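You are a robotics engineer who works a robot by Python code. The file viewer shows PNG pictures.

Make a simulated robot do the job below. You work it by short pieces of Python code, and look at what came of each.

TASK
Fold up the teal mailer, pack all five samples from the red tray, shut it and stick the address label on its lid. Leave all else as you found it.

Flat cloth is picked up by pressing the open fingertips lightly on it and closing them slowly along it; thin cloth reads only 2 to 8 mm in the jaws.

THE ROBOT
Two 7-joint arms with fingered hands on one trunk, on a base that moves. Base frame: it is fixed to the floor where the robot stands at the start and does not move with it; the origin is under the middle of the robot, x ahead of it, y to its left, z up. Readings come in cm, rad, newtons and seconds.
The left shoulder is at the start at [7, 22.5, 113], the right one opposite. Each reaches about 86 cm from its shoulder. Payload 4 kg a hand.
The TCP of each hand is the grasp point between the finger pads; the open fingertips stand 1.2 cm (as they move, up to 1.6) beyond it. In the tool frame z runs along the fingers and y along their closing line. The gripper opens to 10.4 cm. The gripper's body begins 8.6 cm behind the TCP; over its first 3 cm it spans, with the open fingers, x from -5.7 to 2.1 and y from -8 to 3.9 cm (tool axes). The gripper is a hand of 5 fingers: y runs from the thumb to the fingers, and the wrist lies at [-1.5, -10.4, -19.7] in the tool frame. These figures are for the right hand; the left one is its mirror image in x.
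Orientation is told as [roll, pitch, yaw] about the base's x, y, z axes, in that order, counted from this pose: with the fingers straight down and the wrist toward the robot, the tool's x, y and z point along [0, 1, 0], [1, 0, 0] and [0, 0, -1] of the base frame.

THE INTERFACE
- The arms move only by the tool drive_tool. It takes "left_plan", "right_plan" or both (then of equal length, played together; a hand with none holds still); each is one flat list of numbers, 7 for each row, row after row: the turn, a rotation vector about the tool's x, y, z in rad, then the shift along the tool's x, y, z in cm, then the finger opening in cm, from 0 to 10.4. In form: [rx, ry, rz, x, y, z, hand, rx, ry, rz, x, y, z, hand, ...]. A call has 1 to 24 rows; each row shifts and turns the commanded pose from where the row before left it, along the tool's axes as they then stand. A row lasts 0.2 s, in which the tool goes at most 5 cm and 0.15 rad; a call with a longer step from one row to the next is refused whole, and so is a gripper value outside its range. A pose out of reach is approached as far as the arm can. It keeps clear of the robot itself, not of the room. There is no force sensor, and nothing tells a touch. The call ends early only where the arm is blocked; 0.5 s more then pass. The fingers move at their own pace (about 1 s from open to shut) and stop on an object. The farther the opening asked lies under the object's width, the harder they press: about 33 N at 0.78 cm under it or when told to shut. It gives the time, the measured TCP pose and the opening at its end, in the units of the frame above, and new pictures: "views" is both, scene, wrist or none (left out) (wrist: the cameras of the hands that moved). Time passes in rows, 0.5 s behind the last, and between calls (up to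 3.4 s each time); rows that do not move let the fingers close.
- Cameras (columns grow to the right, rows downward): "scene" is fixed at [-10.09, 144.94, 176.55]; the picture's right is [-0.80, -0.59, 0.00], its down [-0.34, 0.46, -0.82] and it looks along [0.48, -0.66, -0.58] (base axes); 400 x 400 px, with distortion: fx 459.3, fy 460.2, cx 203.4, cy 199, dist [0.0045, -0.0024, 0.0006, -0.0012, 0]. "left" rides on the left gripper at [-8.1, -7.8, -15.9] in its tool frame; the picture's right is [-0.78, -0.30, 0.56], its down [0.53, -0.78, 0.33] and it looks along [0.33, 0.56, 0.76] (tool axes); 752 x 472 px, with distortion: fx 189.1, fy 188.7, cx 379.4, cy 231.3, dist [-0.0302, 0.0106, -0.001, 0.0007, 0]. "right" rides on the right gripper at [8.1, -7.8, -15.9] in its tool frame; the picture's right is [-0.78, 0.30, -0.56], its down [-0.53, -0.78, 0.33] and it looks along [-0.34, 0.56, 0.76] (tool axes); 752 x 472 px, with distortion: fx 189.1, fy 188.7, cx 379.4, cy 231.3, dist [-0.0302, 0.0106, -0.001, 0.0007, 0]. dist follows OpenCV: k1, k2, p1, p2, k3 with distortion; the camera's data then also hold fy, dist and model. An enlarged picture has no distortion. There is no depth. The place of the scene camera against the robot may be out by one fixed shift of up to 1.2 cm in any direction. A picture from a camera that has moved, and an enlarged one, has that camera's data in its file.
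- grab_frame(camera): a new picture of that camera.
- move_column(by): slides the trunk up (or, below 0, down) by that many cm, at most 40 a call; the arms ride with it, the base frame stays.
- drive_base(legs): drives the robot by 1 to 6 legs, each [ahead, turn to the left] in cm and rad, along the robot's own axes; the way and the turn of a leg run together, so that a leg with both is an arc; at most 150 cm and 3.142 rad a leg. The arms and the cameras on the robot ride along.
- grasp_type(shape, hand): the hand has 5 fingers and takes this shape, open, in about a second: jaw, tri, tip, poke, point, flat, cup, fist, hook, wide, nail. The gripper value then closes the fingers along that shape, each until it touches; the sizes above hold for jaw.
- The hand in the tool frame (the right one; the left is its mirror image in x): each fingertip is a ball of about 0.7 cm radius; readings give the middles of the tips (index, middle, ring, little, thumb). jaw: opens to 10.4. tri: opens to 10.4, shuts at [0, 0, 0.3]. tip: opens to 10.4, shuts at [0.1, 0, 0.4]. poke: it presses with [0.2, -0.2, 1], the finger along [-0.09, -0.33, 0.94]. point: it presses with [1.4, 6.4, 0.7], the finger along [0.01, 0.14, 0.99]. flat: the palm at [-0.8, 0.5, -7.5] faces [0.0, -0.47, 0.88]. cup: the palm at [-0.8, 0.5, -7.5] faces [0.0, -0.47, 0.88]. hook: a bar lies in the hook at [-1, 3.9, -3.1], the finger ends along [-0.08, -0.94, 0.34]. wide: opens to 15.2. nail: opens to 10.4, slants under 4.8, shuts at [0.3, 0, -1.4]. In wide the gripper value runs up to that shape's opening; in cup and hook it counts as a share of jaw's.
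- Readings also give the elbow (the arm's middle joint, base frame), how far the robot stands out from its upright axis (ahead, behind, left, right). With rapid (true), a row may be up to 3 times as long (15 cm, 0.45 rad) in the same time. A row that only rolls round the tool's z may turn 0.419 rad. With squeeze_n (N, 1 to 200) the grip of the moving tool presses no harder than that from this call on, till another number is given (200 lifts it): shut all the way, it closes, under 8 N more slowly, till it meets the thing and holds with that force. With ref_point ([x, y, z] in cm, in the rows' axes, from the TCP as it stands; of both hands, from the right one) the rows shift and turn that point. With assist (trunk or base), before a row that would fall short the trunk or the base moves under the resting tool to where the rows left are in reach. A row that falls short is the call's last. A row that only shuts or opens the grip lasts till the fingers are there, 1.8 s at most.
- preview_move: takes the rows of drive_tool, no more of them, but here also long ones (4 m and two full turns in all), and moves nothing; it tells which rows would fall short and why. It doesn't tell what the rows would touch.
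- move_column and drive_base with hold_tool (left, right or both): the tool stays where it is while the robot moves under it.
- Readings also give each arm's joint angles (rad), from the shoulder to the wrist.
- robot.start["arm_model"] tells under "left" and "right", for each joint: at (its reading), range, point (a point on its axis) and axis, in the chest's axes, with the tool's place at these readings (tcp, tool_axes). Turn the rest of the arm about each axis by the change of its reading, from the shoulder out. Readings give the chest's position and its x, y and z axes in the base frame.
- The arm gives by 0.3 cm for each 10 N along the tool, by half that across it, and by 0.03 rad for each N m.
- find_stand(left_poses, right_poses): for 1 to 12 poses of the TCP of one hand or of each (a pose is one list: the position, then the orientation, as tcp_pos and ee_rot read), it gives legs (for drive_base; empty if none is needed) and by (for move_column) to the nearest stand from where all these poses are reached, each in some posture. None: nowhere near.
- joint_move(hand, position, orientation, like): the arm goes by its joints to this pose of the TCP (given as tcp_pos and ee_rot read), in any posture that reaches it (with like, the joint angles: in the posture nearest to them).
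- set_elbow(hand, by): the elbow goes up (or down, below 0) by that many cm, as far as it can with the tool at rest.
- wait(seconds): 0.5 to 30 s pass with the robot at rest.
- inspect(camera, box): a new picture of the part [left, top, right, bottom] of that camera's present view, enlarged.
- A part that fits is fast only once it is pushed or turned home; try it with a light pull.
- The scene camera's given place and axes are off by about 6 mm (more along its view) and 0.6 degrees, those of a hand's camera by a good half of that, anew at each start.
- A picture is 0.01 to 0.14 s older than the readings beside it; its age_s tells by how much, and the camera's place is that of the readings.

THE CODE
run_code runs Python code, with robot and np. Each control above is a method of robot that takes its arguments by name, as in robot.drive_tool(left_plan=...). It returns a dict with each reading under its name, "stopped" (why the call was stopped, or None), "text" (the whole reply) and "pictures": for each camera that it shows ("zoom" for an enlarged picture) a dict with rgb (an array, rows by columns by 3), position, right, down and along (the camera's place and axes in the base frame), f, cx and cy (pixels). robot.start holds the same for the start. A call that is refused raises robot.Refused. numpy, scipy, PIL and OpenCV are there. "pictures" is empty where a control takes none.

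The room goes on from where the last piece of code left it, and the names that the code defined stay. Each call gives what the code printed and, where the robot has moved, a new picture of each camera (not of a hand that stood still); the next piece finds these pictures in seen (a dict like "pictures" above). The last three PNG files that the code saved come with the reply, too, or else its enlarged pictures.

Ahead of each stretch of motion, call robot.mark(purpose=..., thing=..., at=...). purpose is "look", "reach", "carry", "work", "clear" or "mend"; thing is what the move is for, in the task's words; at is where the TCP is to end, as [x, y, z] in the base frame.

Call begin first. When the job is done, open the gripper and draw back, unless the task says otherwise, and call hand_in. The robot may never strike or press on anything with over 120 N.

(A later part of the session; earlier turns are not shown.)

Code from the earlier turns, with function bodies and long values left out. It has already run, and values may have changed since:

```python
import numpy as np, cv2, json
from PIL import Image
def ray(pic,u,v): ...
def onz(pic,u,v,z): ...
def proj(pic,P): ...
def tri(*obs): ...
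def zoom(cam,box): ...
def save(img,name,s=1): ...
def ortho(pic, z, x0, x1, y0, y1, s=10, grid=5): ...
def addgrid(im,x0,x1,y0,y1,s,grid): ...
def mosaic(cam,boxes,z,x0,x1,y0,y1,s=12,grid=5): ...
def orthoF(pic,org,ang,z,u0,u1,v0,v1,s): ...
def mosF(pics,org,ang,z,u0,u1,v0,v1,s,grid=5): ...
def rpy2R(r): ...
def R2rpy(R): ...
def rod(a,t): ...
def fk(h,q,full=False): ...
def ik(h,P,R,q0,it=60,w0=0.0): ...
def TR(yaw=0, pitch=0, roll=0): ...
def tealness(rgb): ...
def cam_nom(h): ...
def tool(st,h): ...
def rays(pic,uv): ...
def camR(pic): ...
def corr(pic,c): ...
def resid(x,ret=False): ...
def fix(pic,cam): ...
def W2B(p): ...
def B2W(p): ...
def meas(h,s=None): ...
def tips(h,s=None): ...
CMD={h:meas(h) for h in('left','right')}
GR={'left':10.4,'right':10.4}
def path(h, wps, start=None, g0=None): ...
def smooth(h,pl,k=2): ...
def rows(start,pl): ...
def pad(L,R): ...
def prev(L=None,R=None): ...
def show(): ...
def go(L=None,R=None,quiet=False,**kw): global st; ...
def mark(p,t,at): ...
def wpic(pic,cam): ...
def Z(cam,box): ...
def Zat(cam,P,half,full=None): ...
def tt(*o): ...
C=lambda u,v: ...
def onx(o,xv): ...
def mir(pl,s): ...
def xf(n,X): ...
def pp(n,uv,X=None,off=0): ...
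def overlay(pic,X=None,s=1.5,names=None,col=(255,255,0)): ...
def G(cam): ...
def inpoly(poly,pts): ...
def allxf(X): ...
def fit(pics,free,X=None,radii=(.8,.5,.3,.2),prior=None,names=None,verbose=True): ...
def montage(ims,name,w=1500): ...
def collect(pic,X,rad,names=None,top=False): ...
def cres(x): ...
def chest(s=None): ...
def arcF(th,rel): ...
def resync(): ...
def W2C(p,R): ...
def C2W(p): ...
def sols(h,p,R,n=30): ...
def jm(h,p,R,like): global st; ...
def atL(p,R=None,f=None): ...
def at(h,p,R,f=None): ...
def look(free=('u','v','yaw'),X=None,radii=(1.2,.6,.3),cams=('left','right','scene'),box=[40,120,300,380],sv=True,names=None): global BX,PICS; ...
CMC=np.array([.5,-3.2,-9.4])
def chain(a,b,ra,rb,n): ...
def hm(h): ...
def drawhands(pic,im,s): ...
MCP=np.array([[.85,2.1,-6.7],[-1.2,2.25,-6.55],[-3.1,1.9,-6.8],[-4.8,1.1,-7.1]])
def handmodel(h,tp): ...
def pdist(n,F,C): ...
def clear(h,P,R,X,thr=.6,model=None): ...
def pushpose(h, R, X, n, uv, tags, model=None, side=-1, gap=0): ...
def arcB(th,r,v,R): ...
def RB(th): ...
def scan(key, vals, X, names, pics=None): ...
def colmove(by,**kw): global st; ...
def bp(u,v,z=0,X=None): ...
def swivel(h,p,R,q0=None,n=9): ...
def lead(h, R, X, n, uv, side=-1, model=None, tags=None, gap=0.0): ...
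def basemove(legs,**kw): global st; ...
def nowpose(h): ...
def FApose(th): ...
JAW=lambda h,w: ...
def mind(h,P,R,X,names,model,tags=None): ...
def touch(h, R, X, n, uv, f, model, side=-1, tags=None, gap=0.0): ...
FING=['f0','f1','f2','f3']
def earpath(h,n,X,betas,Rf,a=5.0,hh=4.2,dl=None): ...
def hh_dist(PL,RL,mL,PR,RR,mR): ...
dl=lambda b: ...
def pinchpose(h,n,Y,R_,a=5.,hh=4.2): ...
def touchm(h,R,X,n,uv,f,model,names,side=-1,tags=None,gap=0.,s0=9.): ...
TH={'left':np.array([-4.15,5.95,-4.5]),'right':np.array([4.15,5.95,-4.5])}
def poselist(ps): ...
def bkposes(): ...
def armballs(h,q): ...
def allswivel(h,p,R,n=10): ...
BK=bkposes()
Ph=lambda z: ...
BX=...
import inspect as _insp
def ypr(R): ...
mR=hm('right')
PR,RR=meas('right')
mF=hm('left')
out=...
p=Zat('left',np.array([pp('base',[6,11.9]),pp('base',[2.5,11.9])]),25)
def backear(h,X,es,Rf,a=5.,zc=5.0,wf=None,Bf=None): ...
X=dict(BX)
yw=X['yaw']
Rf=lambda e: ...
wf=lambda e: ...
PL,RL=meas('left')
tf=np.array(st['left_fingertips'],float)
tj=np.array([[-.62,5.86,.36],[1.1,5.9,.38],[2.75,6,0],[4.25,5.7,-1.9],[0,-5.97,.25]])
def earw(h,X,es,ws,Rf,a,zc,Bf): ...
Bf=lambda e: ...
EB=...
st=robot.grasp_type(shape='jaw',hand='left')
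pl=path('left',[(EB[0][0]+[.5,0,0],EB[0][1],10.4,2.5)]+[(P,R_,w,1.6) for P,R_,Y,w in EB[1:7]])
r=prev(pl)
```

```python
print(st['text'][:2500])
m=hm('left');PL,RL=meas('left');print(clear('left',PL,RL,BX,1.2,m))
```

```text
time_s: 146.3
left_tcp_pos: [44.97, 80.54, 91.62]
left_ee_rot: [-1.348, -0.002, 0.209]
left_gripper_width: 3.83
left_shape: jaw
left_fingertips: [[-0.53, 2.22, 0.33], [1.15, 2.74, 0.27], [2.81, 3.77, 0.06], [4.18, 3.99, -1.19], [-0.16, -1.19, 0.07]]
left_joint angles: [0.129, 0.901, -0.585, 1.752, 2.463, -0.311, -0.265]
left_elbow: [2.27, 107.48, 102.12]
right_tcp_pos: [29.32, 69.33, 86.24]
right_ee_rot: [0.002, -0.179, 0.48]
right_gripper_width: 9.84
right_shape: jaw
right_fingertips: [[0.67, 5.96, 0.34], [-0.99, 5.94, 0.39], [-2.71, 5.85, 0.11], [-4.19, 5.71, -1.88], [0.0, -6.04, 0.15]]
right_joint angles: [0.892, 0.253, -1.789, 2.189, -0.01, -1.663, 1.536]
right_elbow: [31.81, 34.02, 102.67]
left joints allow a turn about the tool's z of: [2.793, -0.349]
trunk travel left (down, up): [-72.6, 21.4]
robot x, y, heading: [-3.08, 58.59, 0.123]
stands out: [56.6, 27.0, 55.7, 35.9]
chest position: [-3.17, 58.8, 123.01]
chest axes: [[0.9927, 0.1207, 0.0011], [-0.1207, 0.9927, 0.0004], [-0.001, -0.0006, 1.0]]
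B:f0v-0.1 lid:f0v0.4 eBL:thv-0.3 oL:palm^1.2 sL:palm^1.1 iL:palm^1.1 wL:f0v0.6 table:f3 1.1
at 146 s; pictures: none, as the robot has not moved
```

```python
Rb,tb=xf('base',BX);eU,eV=Rb[:,0],Rb[:,1]
for d in (0,.7,1.3,2.,2.6):
    P=PL-eV*d;es=np.arange(110,181,1.)
    ds=[mind('left',P,RL,dict(BX,eBL=e),['eBL'],m,['th']) for e in es]
    i=np.argmin(ds);e=np.interp(-.25,ds[i:],es[i:]);print(d,round(e,1),clear('left',P,RL,dict(BX,eBL=e),.8,m))
pl=path('left',[(CMD['left'][0]-eV*1.3,None,None,.7)])
mark('work','left back ear of the mailer',pl[-1][0]);go(pl);print(st['left_fingertips'])
look(('B','lid','u','v','yaw','eBL'),dict(BX,eBL=143),radii=(1.5,1.,.6,.3))
```

```text
0 123.5 B:f0v-0.1 lid:f0v0.4 eBL:thv-0.2 wL:f0v0.6
0.7 137.6 B:f0v-0.1 lid:f0v0.4 eBL:thv-0.2 wL:f0v0.6
1.3 145.9 B:f0v-0.1 lid:f0v0.4 eBL:thv-0.2 wL:f0v0.3
2.0 152.7 B:f0v-0.1 lid:f0v0.4 eBL:thv-0.2 wL:f0v-0.0
2.6 156.9 B:f0v-0.1 lid:f0v0.4 eBL:thv-0.2 wL:f0v-0.3
left tcp [-7.81  9.26  5.65] err [-0.05 -0.02 -0.07] [-0.003 -0.    -0.003] w 6.59 elbow [-45.  44.  16.] q [ 0.15  0.89 -0.62  1.77  2.44 -0.27 -0.25]
right tcp [-24.91   1.96   0.31] err [ 0.04 -0.03  0.74] [ 0.014 -0.036 -0.001] w 9.83 elbow [-28. -33.  17.] q [ 0.89  0.25 -1.79  2.19 -0.01 -1.66  1.53]
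[[-0.55, 3.75, 0.4], [1.09, 3.75, 0.4], [2.81, 3.77, 0.06], [4.18, 3.99, -1.19], [-0.1, -4.49, 0.22]]
{'B': (64.73, 25), 'lid': (-3.41, 10), 'u': (-17.8, ''), 'v': (-0.61, ''), 'yaw': (-5.46, ''), 'eBL': (128.53, 45)} med 0.05
at 147 s; pictures: scene, left, a.png, b.png, c.png
```

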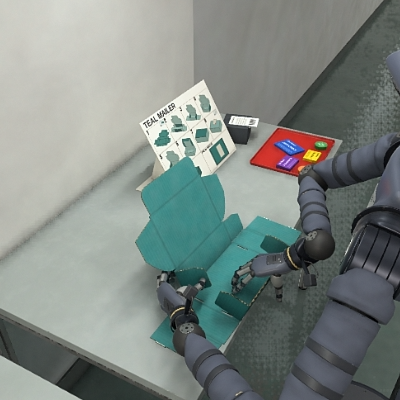

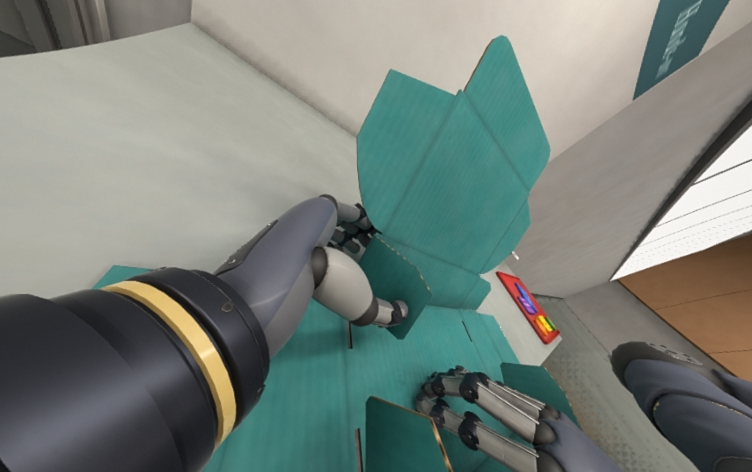

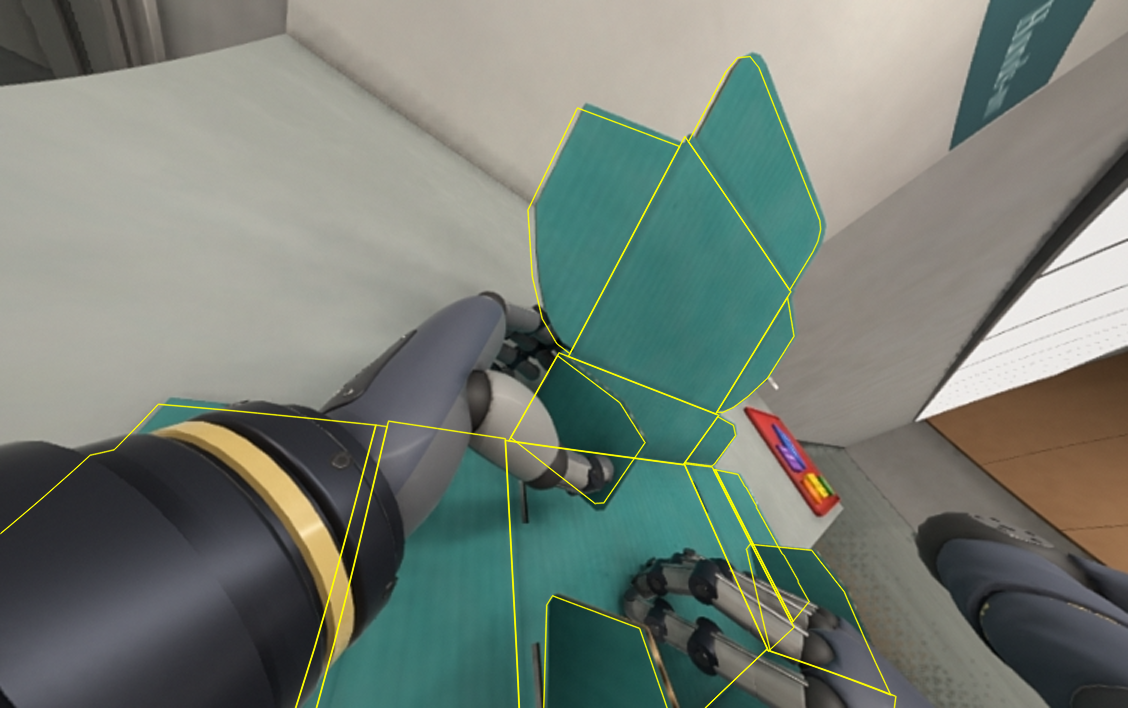

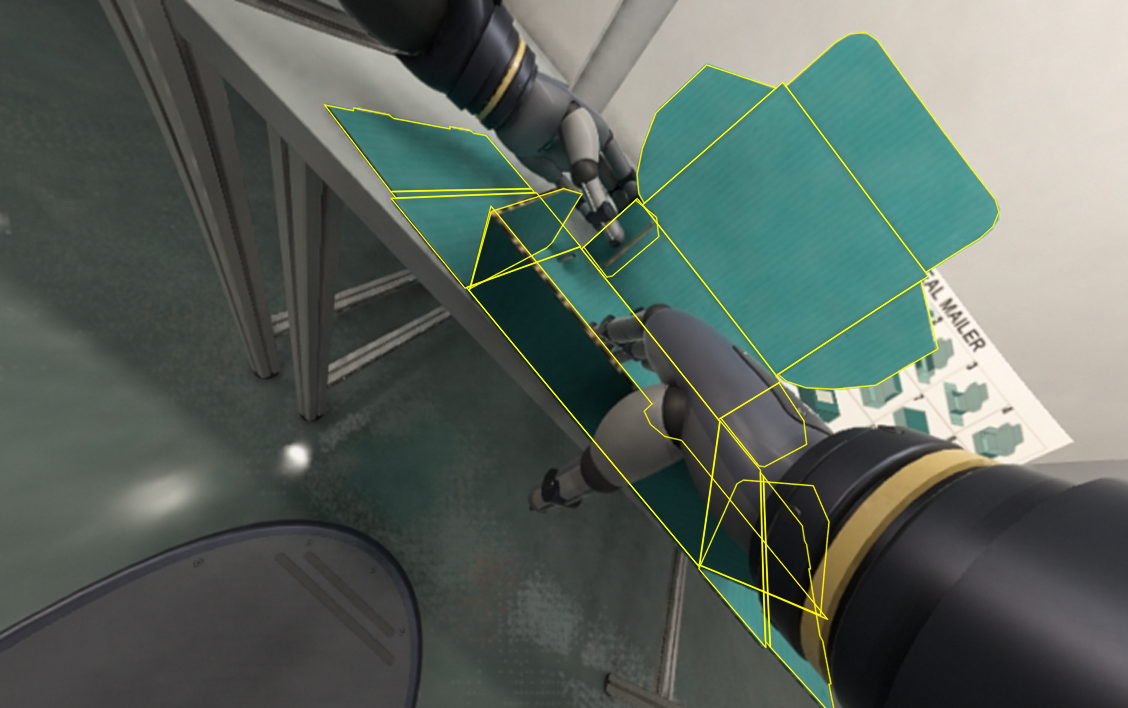

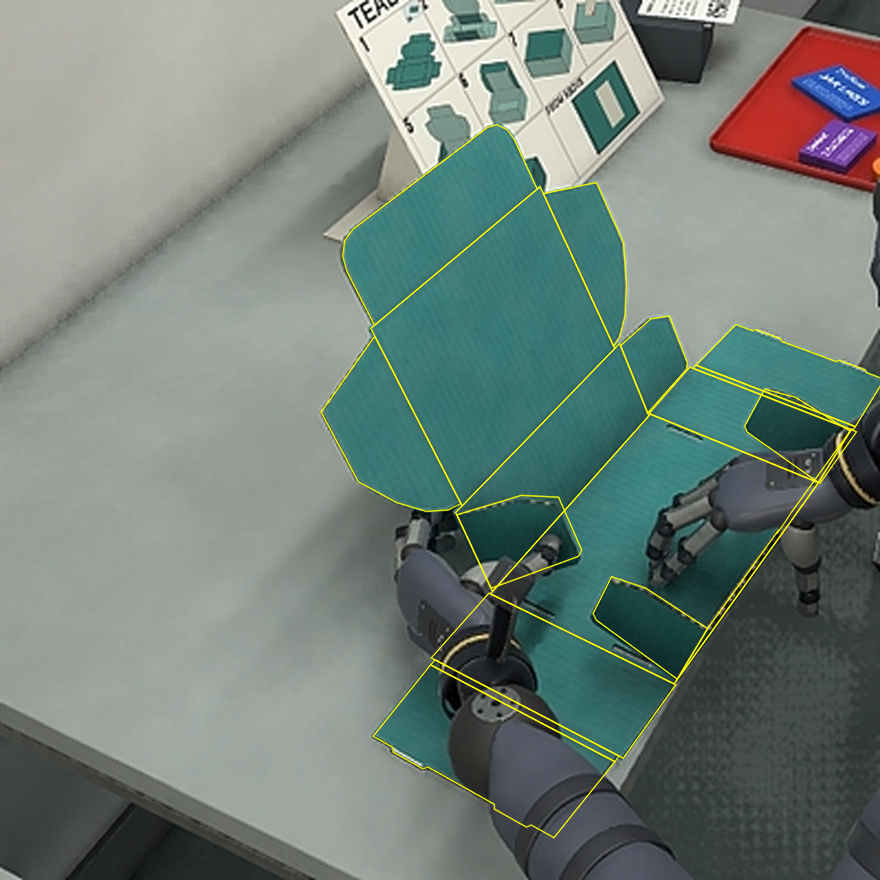

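```python
m=hm('left');PL,RL=meas('left');X=dict(BX,eBL=126.5)
print(clear('left',PL,RL,X,1.5,m))
T=tips('left')[4];Re,te=xf('eBL',X);l=(T-te)@Re;print('thumb on ear h,a,off',(l-[8.1,12.25,0]).round(2))
def arcpose(e,B,da=0,R_=None):
    Y=dict(X,eBL=e,B=B,lid=-3);R2,t2=xf('eBL',Y);T2=R2@(l+[0,da,0])+t2;R_=RL if R_ is None else R_
    return T2-R_@np.array(st['left_fingertips'][4]),R_,Y
for e,B,da,yy in ((137,63,-.3,7),(147,61.5,-.6,7),(157,60,-.9,7),(157,60,-.9,15),(157,60,-.9,0),(157,56,-.9,7)):
    P,R_,Y=arcpose(e,B,da,TR(yw+yy,0,-79));print(e,B,yy,P.round(2),clear('left',P,R_,Y,1.,m))
```

```text
B:f0v0.9 lid:f0v0.9 eBL:thv0.3 oL:palm^1.1 sL:palm^1.1 iL:palm^1.3 wL:f0v0.3 table:f3 1.0
thumb on ear h,a,off [ 3.49  5.85 -1.39]
137 63 7 [-7.06  8.33  5.42] eBL:thv0.3 oL:palm^0.6 wL:f0v0.0 table:palm 0.7
147 61.5 7 [-6.3   7.72  5.11] eBL:thv0.3 oL:palm^0.7 wL:f0v0.0 table:palm 0.4
157 60 7 [-5.5   7.28  4.76] eBL:thv0.3 oL:palm^0.5 wL:f0v0.2 table:palm 0.1
157 60 15 [-5.6   7.9   4.76] eBL:thv0.3 oL:palm^0.1 sL:palm^0.9 wL:f0v0.6 table:palm 0.1
157 60 0 [-5.5   6.73  4.76] eBL:thv0.4 wL:f0v-0.1 table:palm 0.1
157 56 7 [-5.18  7.25  4.82] eBL:thv0.3 oL:palm^0.7 wL:f0v-0.3 table:palm 0.1
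at 147 s; pictures: none, as the robot has not moved
```

```python
R1=TR(yw+7,0,-79)
pl=path('left',[((-7.05,8.4,5.7),R1,None,1.),((-5.95,7.6,5.7),R1,None,1.)])
mark('work','left back ear of the mailer',pl[-1][0]);go(pl);print(st['left_fingertips'])
look(('B','lid','u','v','yaw','eBL','wL'),dict(BX,eBL=150,B=61),radii=(1.5,1.,.6,.3))
p=Zat('left',np.array([pp('eBL',[15.4,12.3]),pp('eBL',[8.4,20]),pp('eBL',[14,20])]),50);save(overlay(p,s=1.3),'c.png')
```

```text
left tcp [-6.    7.56  5.77] err [-0.05 -0.04  0.07] [-0.002 -0.003 -0.002] w 2.24 elbow [-43.  42.  15.] q [ 0.23  0.82 -0.65  1.69  2.43 -0.32 -0.23]
right tcp [-24.93   1.97   0.31] err [ 0.03 -0.02  0.74] [ 0.012 -0.036 -0.002] w 9.84 elbow [-28. -33.  17.] q [ 0.89  0.25 -1.79  2.19 -0.01 -1.66  1.53]
[[-0.56, 1.38, 0.34], [1.16, 1.33, 0.23], [2.75, 1.0, 0.03], [4.31, 1.2, -1.12], [0.01, -2.19, 0.19]]
{'B': (64.4, 21), 'lid': (-1.65, 9), 'u': (-17.79, ''), 'v': (-0.62, ''), 'yaw': (-5.43, ''), 'eBL': (162.12, 75), 'wL': (-10.96, 82)} med 0.062
at 149 s; pictures: scene, left, a.png, b.png, c.png
```

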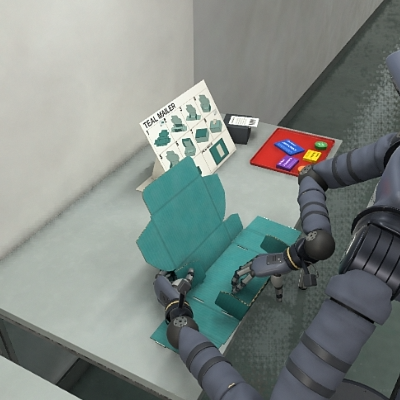

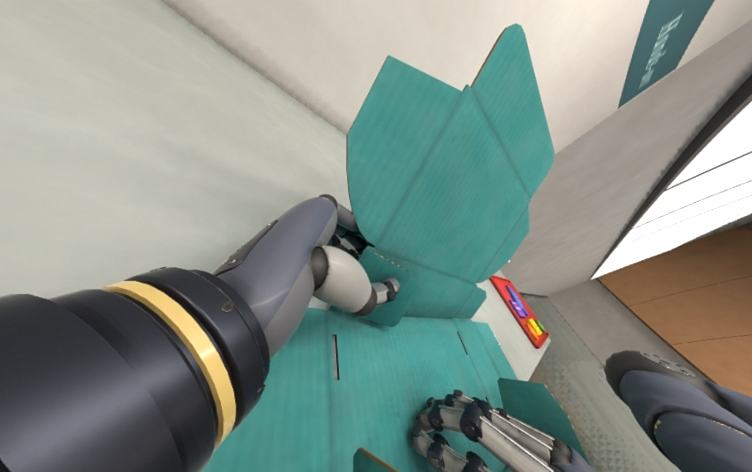

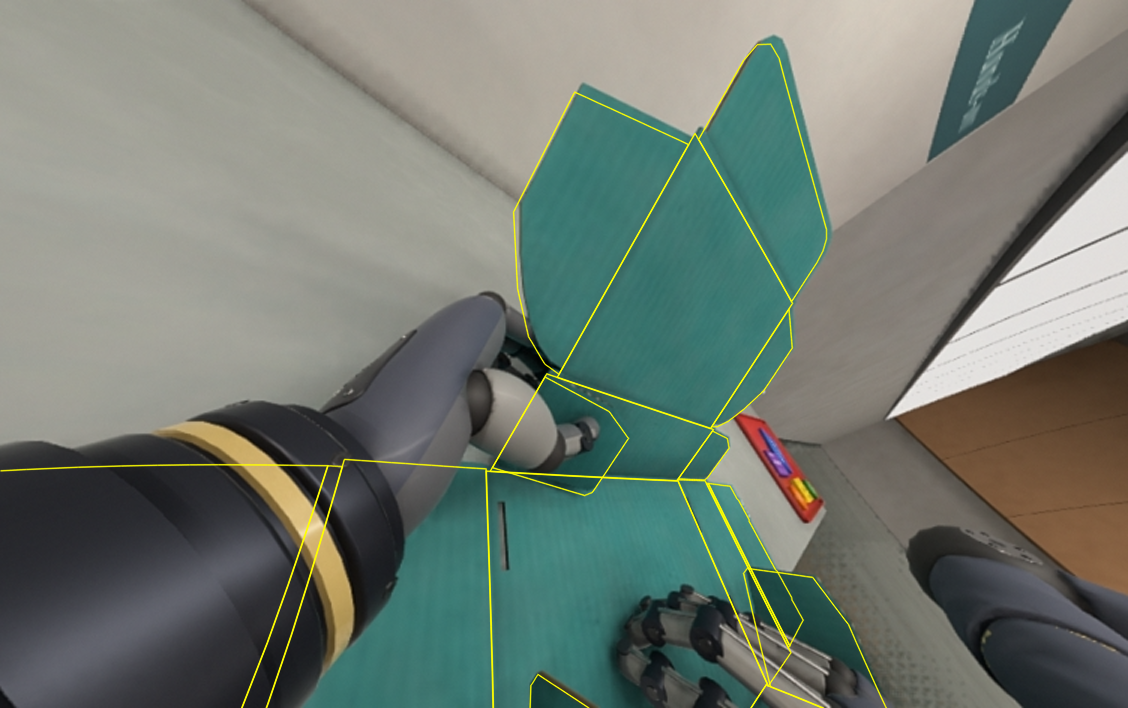

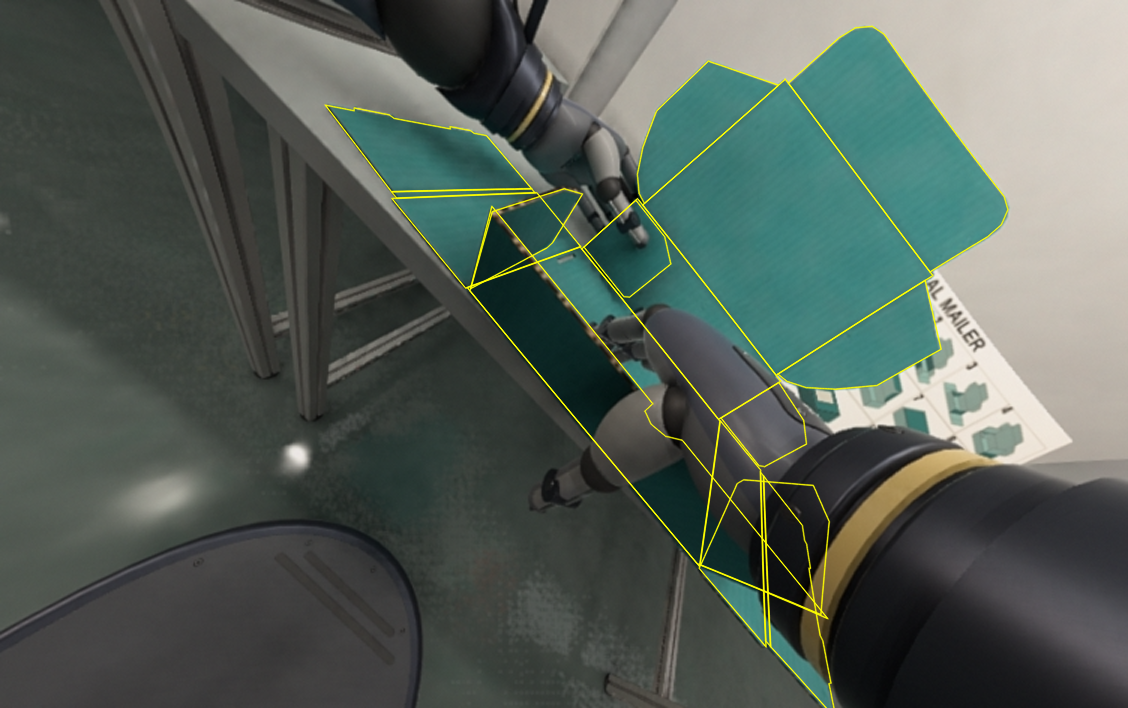

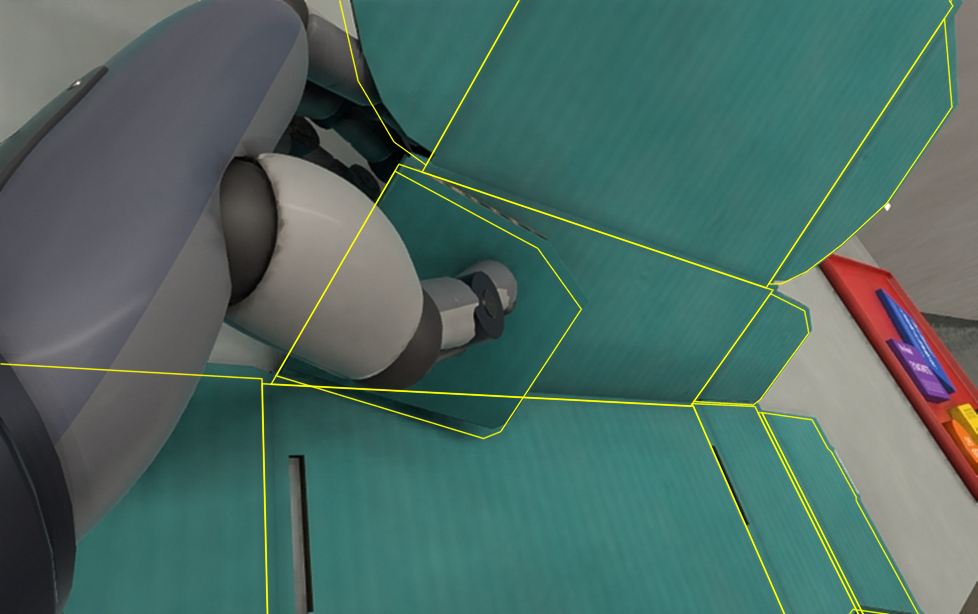

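```python
X=dict(BX,eBL=89)
R2=TR(yw+3,0,-88)
wps=[((-6.2,9.5,5.8),R1,9.,1.),((-6.8,13,6.0),R1,10.4,1.8),((-7.5,17.5,8.0),R2,10.4,2.5)]
pl=path('left',wps)
for P,R_,w in pl: print(P.round(1),round(w,1),clear('left',P,R_,X,.9,JAW('left',w)))
r=prev(pl)
if 'every row' in r['text']:
    mark('clear','left back ear of the mailer',pl[-1][0]);go(pl);print(st['left_fingertips'])
    look(('B','lid','u','v','yaw','eBL','wL','F','eFL'),X,radii=(1.5,1.,.6,.3))
```

```text
[-6.1  8.6  5.8] 7.5 eBL:thv-0.6 wL:f0v0.4
[-6.2  9.5  5.8] 9.0 eBL:th^-1.0
[-6.5 11.2  5.9] 9.7 eBL:thv-0.4
[-6.8 13.   6. ] 10.4 eBL:thv0.2
[-7.2 15.2  7. ] 10.4 
[-7.5 17.5  8. ] 10.4 
n 6 k 1 every row is in reach
left fingertips at the last pose, as now bent (base frame): [[45.5, 87.1, 94.5], [45.5, 87.3, 92.8], [45.0, 87.6, 91.1], [45.1, 88.9, 89.7], [41.9, 86.9, 93.9]]
left tcp [-7.56 17.38  7.99] err [-0.06 -0.12 -0.01] [ 0.003 -0.004 -0.001] w 10.17 elbow [-47.  42.  14.] q [ 0.04  0.79 -0.26  1.53  2.49 -0.78 -0.24]
right tcp [-24.91   1.96   0.32] err [ 0.04 -0.03  0.75] [ 0.014 -0.036 -0.001] w 9.84 elbow [-28. -33.  17.] q [ 0.89  0.25 -1.79  2.19 -0.01 -1.66  1.53]
[[-0.6, 5.92, 0.29], [1.15, 5.96, 0.38], [2.78, 5.88, -0.01], [4.3, 5.55, -1.84], [0.04, -5.91, 0.2]]
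{'B': (64.69, 31), 'lid': (-1.68, 9), 'u': (-17.82, ''), 'v': (-0.63, ''), 'yaw': (-5.4, ''), 'eBL': (83.89, 63), 'wL': (-10.28, 78), 'F': (72.03, 38), 'eFL': (89.55, 44)} med 0.023
at 150 s; pictures: scene, left, a.png, b.png, c.png
```

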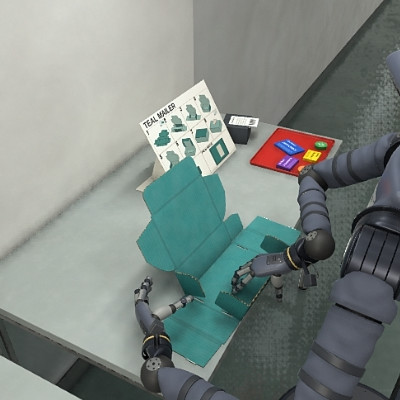

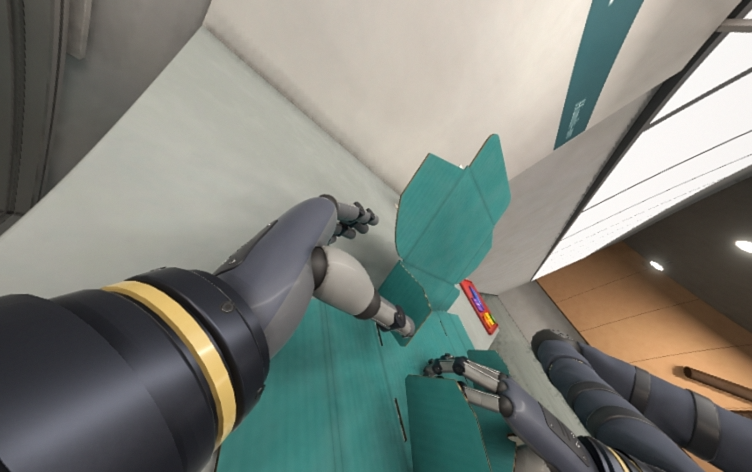

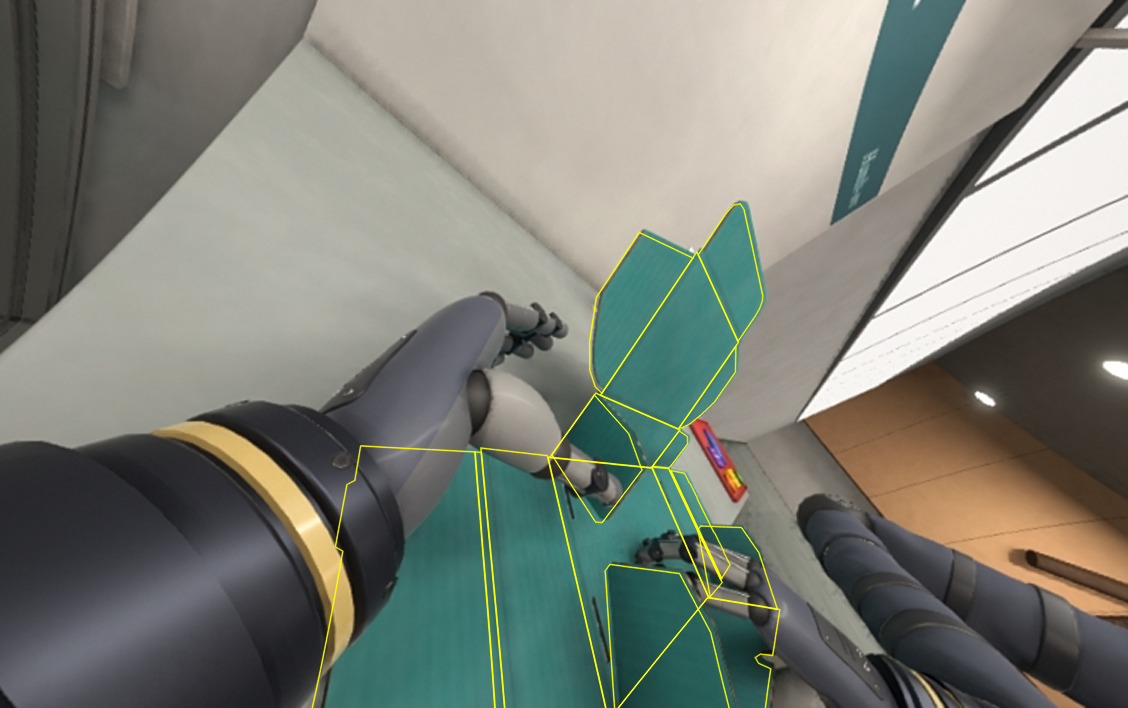

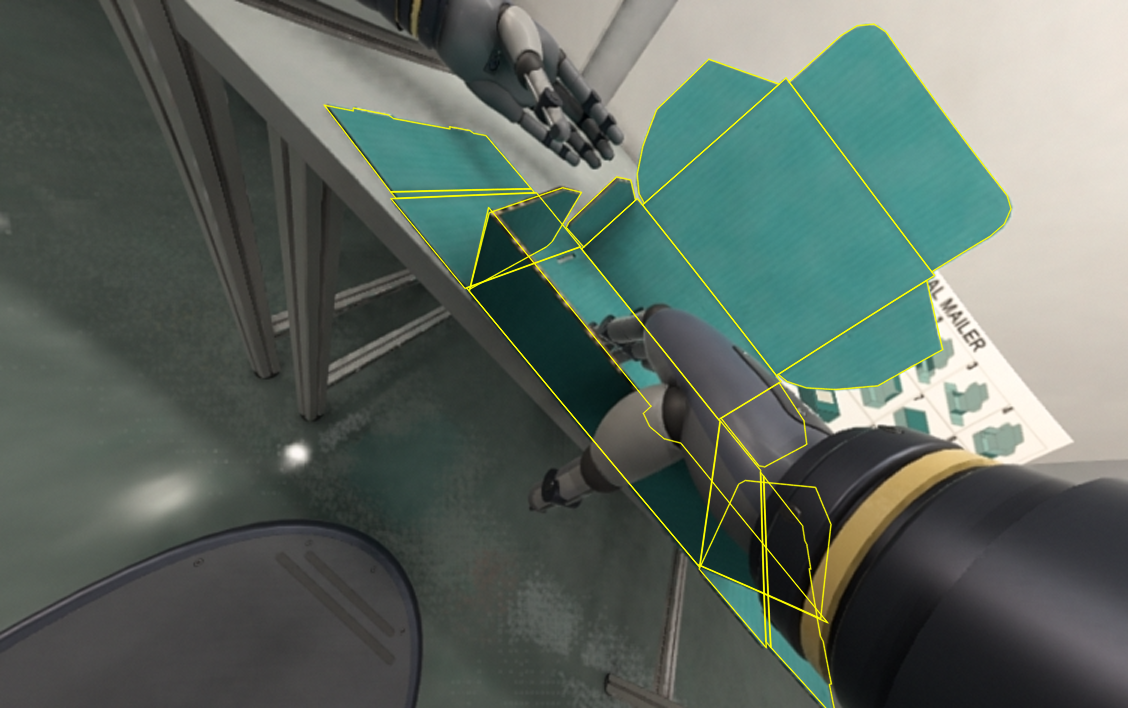

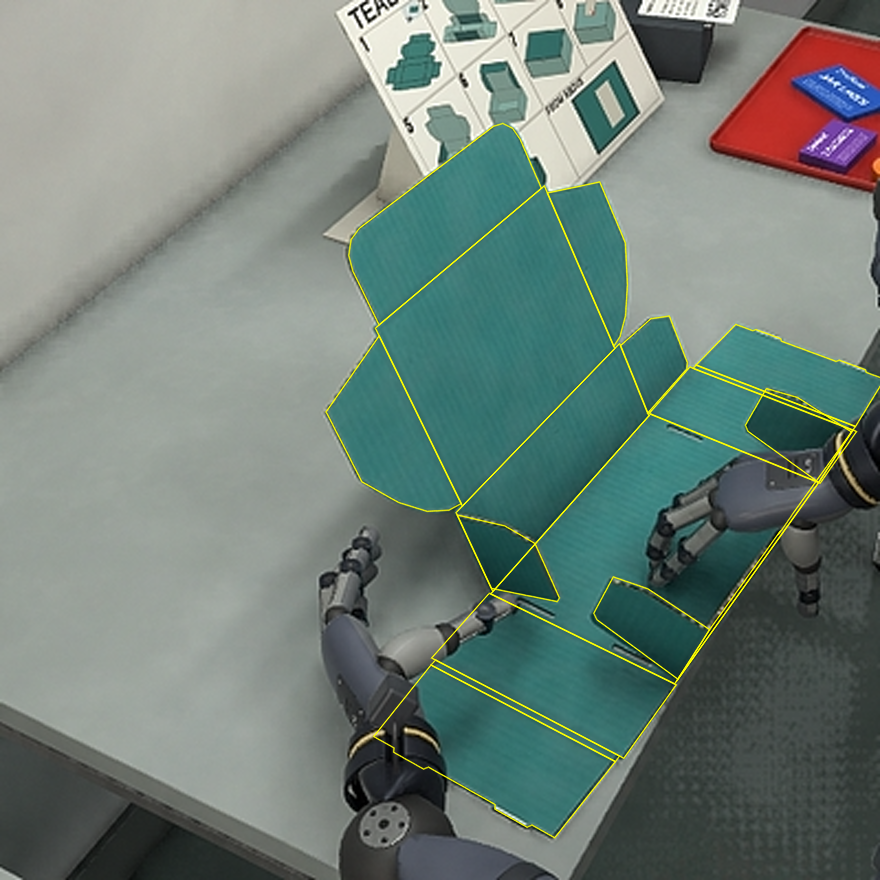

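```python
mark('reach','left end of the mailer, to hold its walls upright',CMD['left'][0])
st=robot.grasp_type(shape='wide',hand='left');GR['left']=15.2;print(st['stopped'],st['left_fingertips'],st['left_gripper_width'])
m=hm('left');PL,RL=meas('left');C=m[0]@RL.T+PL
from PIL import ImageDraw
def balls(pic,C,r,s=1):
    im=Image.fromarray(pic['rgb']).resize((int(pic['rgb'].shape[1]*s),int(pic['rgb'].shape[0]*s)),Image.LANCZOS);d=ImageDraw.Draw(im)
    uv=proj(pic,C)*s;q=(C-np.array(pic['position']))@camR(pic)
    for p,z,rr in zip(uv,q[:,2],r):
        k=pic['f']*rr/z*s;d.ellipse([p[0]-k,p[1]-k,p[0]+k,p[1]+k],outline=(255,255,0))
    return np.array(im)
sel=np.isin(m[2],FING+['th'])
p=Zat('scene',C[sel],14);save(np.r_[np.array(Image.fromarray(p['rgb']).resize((800,int(800*p['rgb'].shape[0]/p['rgb'].shape[1]))))],'a.png');save(balls(p,C[sel],m[1][sel],800/p['rgb'].shape[1]),'b.png')
p=Zat('right',C[sel],20);save(p['rgb'],'c.png',1.3)
```

```text
None [[-0.62, 8.24, -1.39], [1.08, 8.21, -1.24], [2.82, 8.18, -1.49], [4.34, 7.24, -3.05], [0.06, -8.26, -1.41]] 15.05
at 151 s; pictures: scene, left, a.png, b.png, c.png
```

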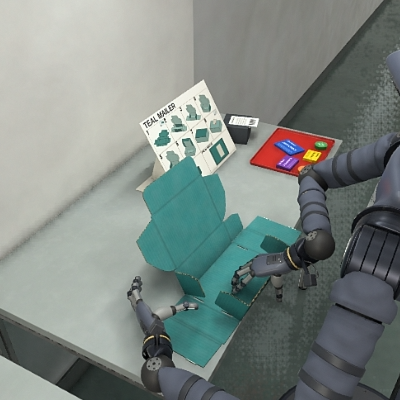

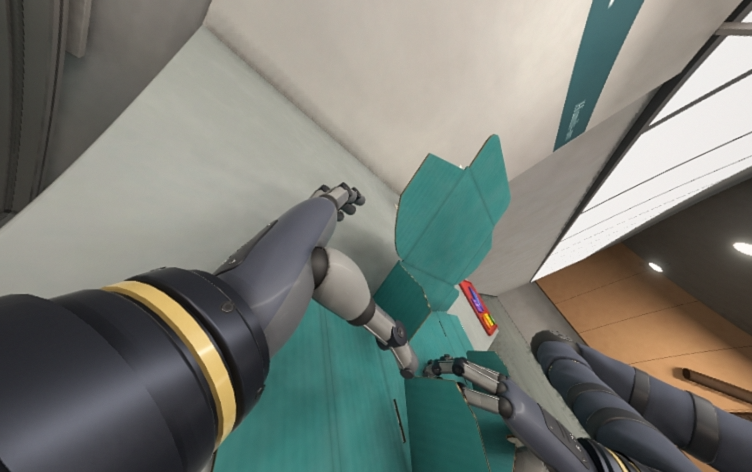

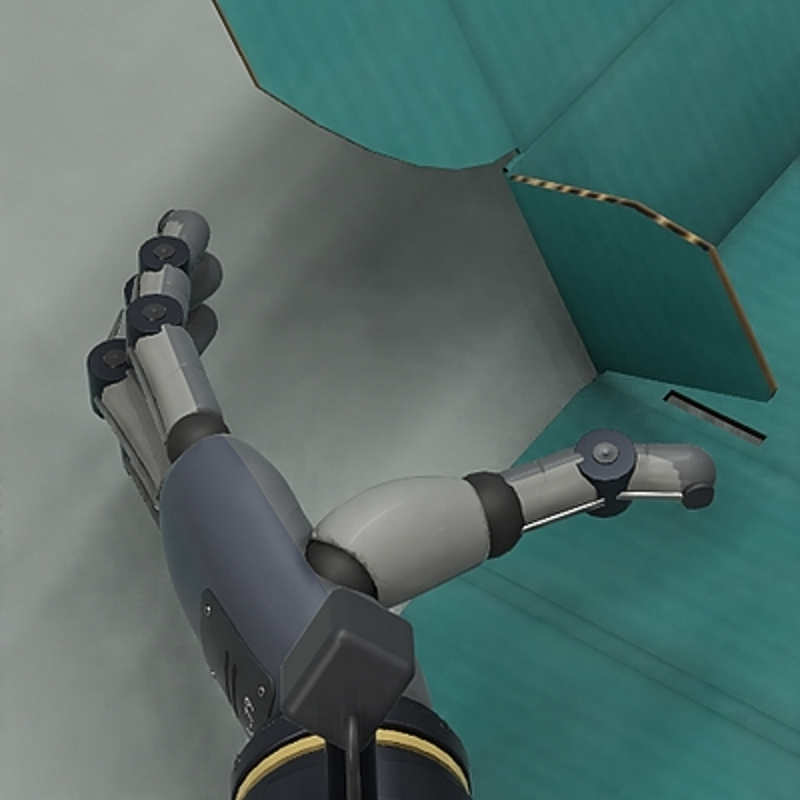

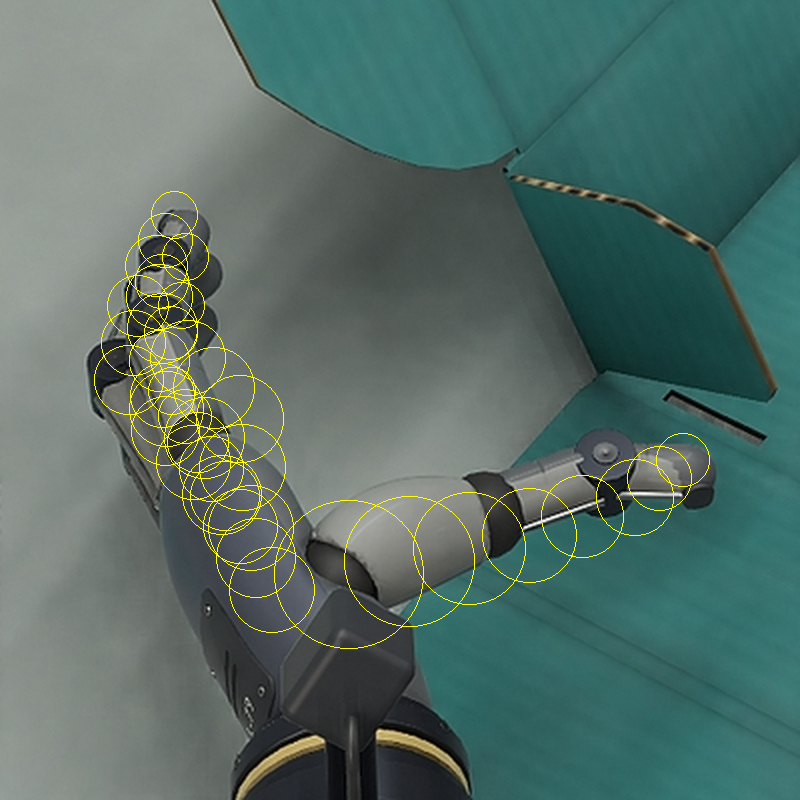

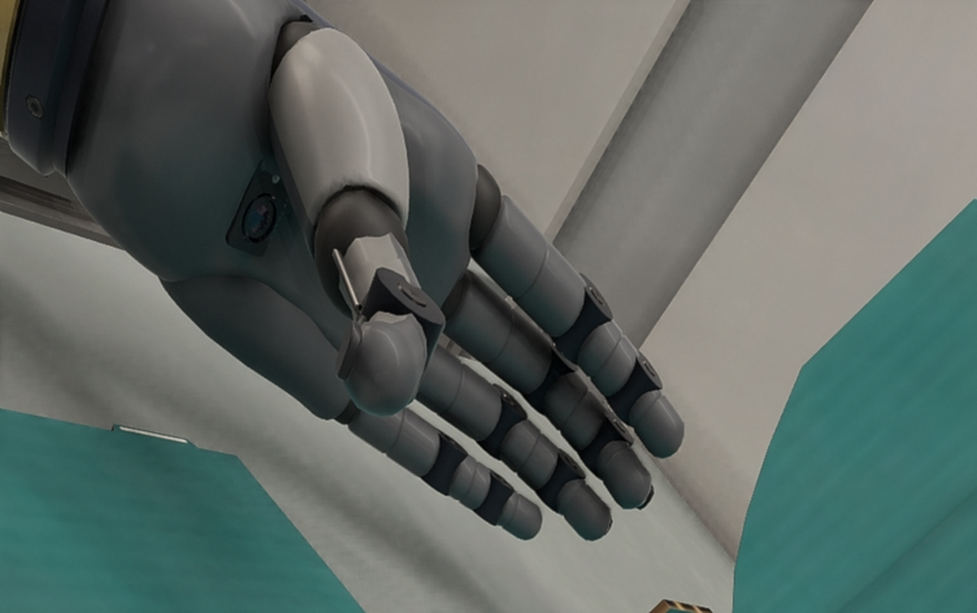

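```python
pS=Zat('scene',C[sel],14);pR=Zat('right',C[sel],20);pLf=G('left')
kS=800/pS['rgb'].shape[1]
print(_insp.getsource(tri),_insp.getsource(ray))
def toolplane(pic,uv,x=0.):
    o=np.array(pic['position']);d=ray(pic,uv)
    d=np.array(d[1] if isinstance(d,tuple) else d).reshape(3)
    ol=(o-PL)@RL;dl=d@RL;return ol+dl*(x-ol[0])/dl[0]
for n,us,ur in (('cmc',(345,568),(305,50)),('mid',(420,535),(335,130)),('mcp',(495,515),(362,235)),('ip',(603,472),(392,315)),('tip',(688,470),(382,368))):
    try:
        P=tri([(pS,np.array(us)/kS),(pR,np.array(ur)/1.3)]);P=P[0] if isinstance(P,tuple) else P
        print(n,((P-PL)@RL).round(2),toolplane(pS,np.array(us)/kS,-.2).round(2))
    except Exception as e: print(n,e,toolplane(pS,np.array(us)/kS,-.2).round(2))
for n,us in (('imcp',(198,437)),('ipip',(160,322)),('idip',(168,258)),('itip',(184,234))): print(n,toolplane(pS,np.array(us)/kS,-.7).round(2))
```

```text
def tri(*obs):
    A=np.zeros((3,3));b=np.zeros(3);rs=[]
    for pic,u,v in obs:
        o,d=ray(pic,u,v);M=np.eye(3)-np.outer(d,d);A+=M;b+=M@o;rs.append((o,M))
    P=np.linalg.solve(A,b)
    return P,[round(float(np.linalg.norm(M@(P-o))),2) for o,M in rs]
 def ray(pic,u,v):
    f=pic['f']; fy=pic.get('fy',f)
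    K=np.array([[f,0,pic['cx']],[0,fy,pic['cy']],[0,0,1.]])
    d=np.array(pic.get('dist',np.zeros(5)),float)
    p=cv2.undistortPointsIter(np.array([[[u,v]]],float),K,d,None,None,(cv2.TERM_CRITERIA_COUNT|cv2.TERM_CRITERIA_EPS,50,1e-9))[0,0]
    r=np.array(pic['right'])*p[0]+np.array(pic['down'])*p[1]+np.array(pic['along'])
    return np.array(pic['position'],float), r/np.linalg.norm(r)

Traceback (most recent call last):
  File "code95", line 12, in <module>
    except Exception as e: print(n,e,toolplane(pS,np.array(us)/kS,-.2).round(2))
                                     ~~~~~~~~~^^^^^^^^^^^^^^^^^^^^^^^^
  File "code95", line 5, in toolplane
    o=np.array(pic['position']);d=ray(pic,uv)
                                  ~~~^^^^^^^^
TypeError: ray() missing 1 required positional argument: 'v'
at 151 s; pictures: 447_zoom.png, 449_zoom.png
```

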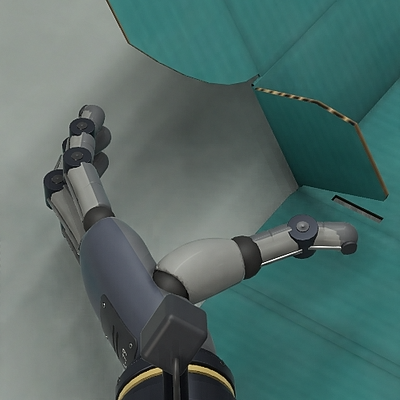

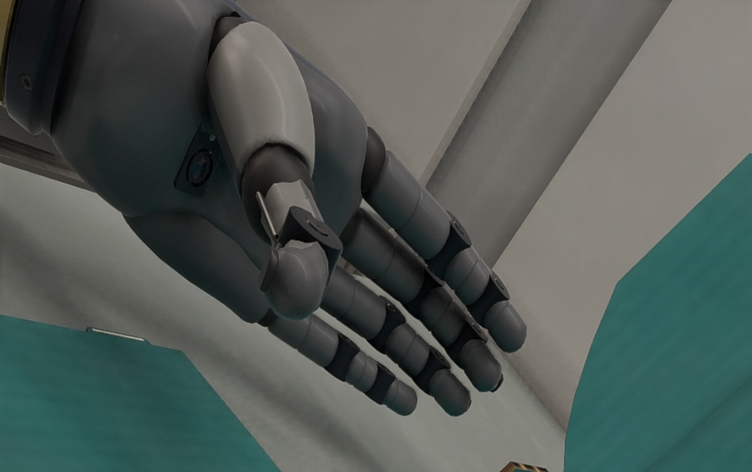

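```python
for n,us,ur in (('cmc',(345,568),(305,60)),('mid',(420,535),(335,130)),('mcp',(495,515),(362,235)),('ip',(603,472),(392,315)),('tip',(688,470),(382,368)),('imcp',(198,437),(480,195)),('ipip',(160,322),(580,320)),('idip',(168,258),(635,385)),('itip',(184,234),(660,430))):
    P,e=tri((pS,us[0]/kS,us[1]/kS),(pR,ur[0]/1.3,ur[1]/1.3));print(n,((P-PL)@RL).round(2),e)
print(MCP,CMC)
```

```text
cmc [-0.85 -3.19 -9.54] [0.02, 0.02]
mid [-0.68 -4.12 -7.51] [0.01, 0.01]
mcp [ 0.05 -4.99 -5.32] [0.07, 0.07]
ip [ 0.01 -6.72 -2.7 ] [0.0, 0.0]
tip [ 0.27 -8.5  -1.28] [0.01, 0.01]
imcp [-0.96  2.69 -7.77] [0.08, 0.08]
ipip [-0.65  6.11 -4.83] [0.09, 0.09]
idip [-0.6   7.42 -2.69] [0.1, 0.1]
itip [-0.28  7.88 -1.35] [0.03, 0.03]
[[ 0.85  2.1  -6.7 ]
 [-1.2   2.25 -6.55]
 [-3.1   1.9  -6.8 ]
 [-4.8   1.1  -7.1 ]] [ 0.5 -3.2 -9.4]
at 151 s; pictures: none, as the robot has not moved
```

```python
def WIDE(h):
    sx=np.array([1 if h=='left' else -1,1,1]);o=[];tag=[]
    Fg=[[(-.9,2.6,-7.7),(-.7,6.2,-4.85),(-.65,7.55,-2.7),(-.62,8.24,-1.39)],
        [(1.1,2.7,-7.6),(1.1,6.9,-5.1),(1.1,7.9,-2.6),(1.08,8.21,-1.24)],
        [(3.0,2.4,-7.8),(2.9,6.3,-5.1),(2.85,7.6,-2.8),(2.82,8.18,-1.49)],
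        [(4.7,1.6,-8.1),(4.55,5.1,-6.),(4.4,6.4,-4.2),(4.34,7.24,-3.05)]]
    for i,J in enumerate(Fg):
        J=[np.array(j) for j in J];c=chain(J[0],J[1],1.,.9,6)+chain(J[1],J[2],.9,.8,5)[1:]+chain(J[2],J[3],.8,.72,4)[1:];o+=c;tag+=['f%d'%i]*len(c)
    J=[np.array(j) for j in((-.7,-3.2,-9.5),(-.1,-4.9,-5.4),(0,-6.6,-2.8),(.06,-8.3,-1.4))]
    c=chain(J[0],J[1],1.5,1.,6)+chain(J[1],J[2],.85,.8,8)[1:]+chain(J[2],J[3],.8,.72,6)[1:];o+=c;tag+=['th']*len(c)
    cj,rj,tj_=JAW('left',10.4);k=~np.isin(tj_,FING+['th'])
    return np.r_[np.array([p for p,r in o]),cj[k]]*sx,np.r_[[r for p,r in o],rj[k]],np.r_[tag,tj_[k]]
mW=WIDE('left');X=dict(BX);yw=X['yaw']
def RL_(phi,tilt,down=2): return rod([0,0,1],np.radians(yw+phi))@rod([0,1,0],np.radians(tilt))@TR(0,0,-90+down)
Tc=np.array([0,-6.6,-2.8])
def Lpose(u,z,phi,tilt,v=12.25): R_=RL_(phi,tilt);return bp(u,v,z)-R_@Tc,R_
def wallB(P,R_,X,m=mW):
    Bs=np.arange(60,104,1.);d=np.array([mind('left',P,R_,dict(X,B=B,lid=0),['B'],m,FING) for B in Bs]);i=np.argmin(d)
    return round(float(np.interp(0,d[i:],Bs[i:])),1) if d[i]<0 else None
def wallF(P,R_,X,m=mW):
    Fs=np.arange(70,106,1.);d=np.array([mind('left',P,R_,dict(X,F=F),['eFL'],m,['th']) for F in Fs]);i=np.argmin(d)
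    return round(float(np.interp(0,d[i:],Fs[i:])),1) if d[i]<0 else None
for a in ((-.8,9.7,1,12),(-3,9.6,1,12),(-5.8,9.4,1,11),(-5.8,9.0,1,10),(-5.2,8.7,-2,9),(-4.5,8.3,-6,8),(-3.8,7.8,-11,6),(-3.8,6.8,-11,2),(-3.8,6.8,-13,2)):
    P,R_=Lpose(*a);B=wallB(P,R_,X);F=wallF(P,R_,X);Y=dict(X,B=min(B or X['B'],92),F=min(F or X['F'],92),lid=0)
    print(a,P.round(1),'B',B,'F',F,clear('left',P,R_,Y,.7,mW),'|',hh_dist(P,R_,mW,PR,RR,mR))
print(clear('right',PR,RR,dict(X,F=92,B=92),1.,mR))
```

```text
(-0.8, 9.7, 1, 12) [-11.3   8.4   8.2] B None F None wL:f0v-0.7 | th-f0 6.4
(-3, 9.6, 1, 12) [-13.5   8.6   8.1] B 75.2 F None B:f0v-0.0 lid:f0v0.5 eFL:th^0.7 eBL:f0v0.0 wL:f0v-0.3 | th-f0 6.2
(-5.8, 9.4, 1, 11) [-16.2   8.8   8. ] B 103.0 F None B:f2v-0.8 lid:f0v0.0 eFL:thv0.2 eBL:f2^-0.7 wL:f0^-0.1 | th-f0 6.2
(-5.8, 9.0, 1, 10) [-16.2   8.8   7.8] B 103.0 F 74.4 B:f2^-0.8 lid:f0v0.2 eFL:thv0.0 eBL:f2^-0.7 wL:f0^0.1 | th-f0 6.1
(-5.2, 8.7, -2, 9) [-15.8   8.4   7.6] B 103.0 F 80.0 B:f2v-0.7 lid:f0v0.2 eFL:th^0.0 eBL:f3^-0.7 wL:f0v-0.0 | th-f0 6.0
(-4.5, 8.3, -6, 8) [-15.3   8.    7.3] B 103.0 F 86.8 B:f3v-0.8 lid:f0v0.4 eFL:th^0.0 eBL:f3^-0.7 wL:f0v0.0 | th-f0 5.9
(-3.8, 7.8, -11, 6) [-15.    7.4   7. ] B 103.0 F 94.4 B:f3v-0.6 lid:f0v0.3 eFL:th^-0.1 eBL:f3v-0.6 wL:f0^-0.1 | th-f0 5.8
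(-3.8, 6.8, -11, 2) [-14.9   7.4   6.5] B 103.0 F 105.0 B:f3v-0.3 lid:f0v0.4 eFL:th^-0.8 eBL:f3v-0.3 oL:palm^0.3 wL:f0^0.0 table:palm 0.5 | th-f0 5.6
(-3.8, 6.8, -13, 2) [-15.1   7.2   6.5] B 103.0 F 105.0 B:f3v-0.6 lid:f0v0.1 eFL:th^-0.8 eBL:f3v-0.6 oL:palm^0.3 wL:f0^-0.1 table:palm 0.5 | th-f0 5.7
base:f1^-0.3 F:palmv-1.2 table:f1 -0.1
at 151 s; pictures: none, as the robot has not moved
```

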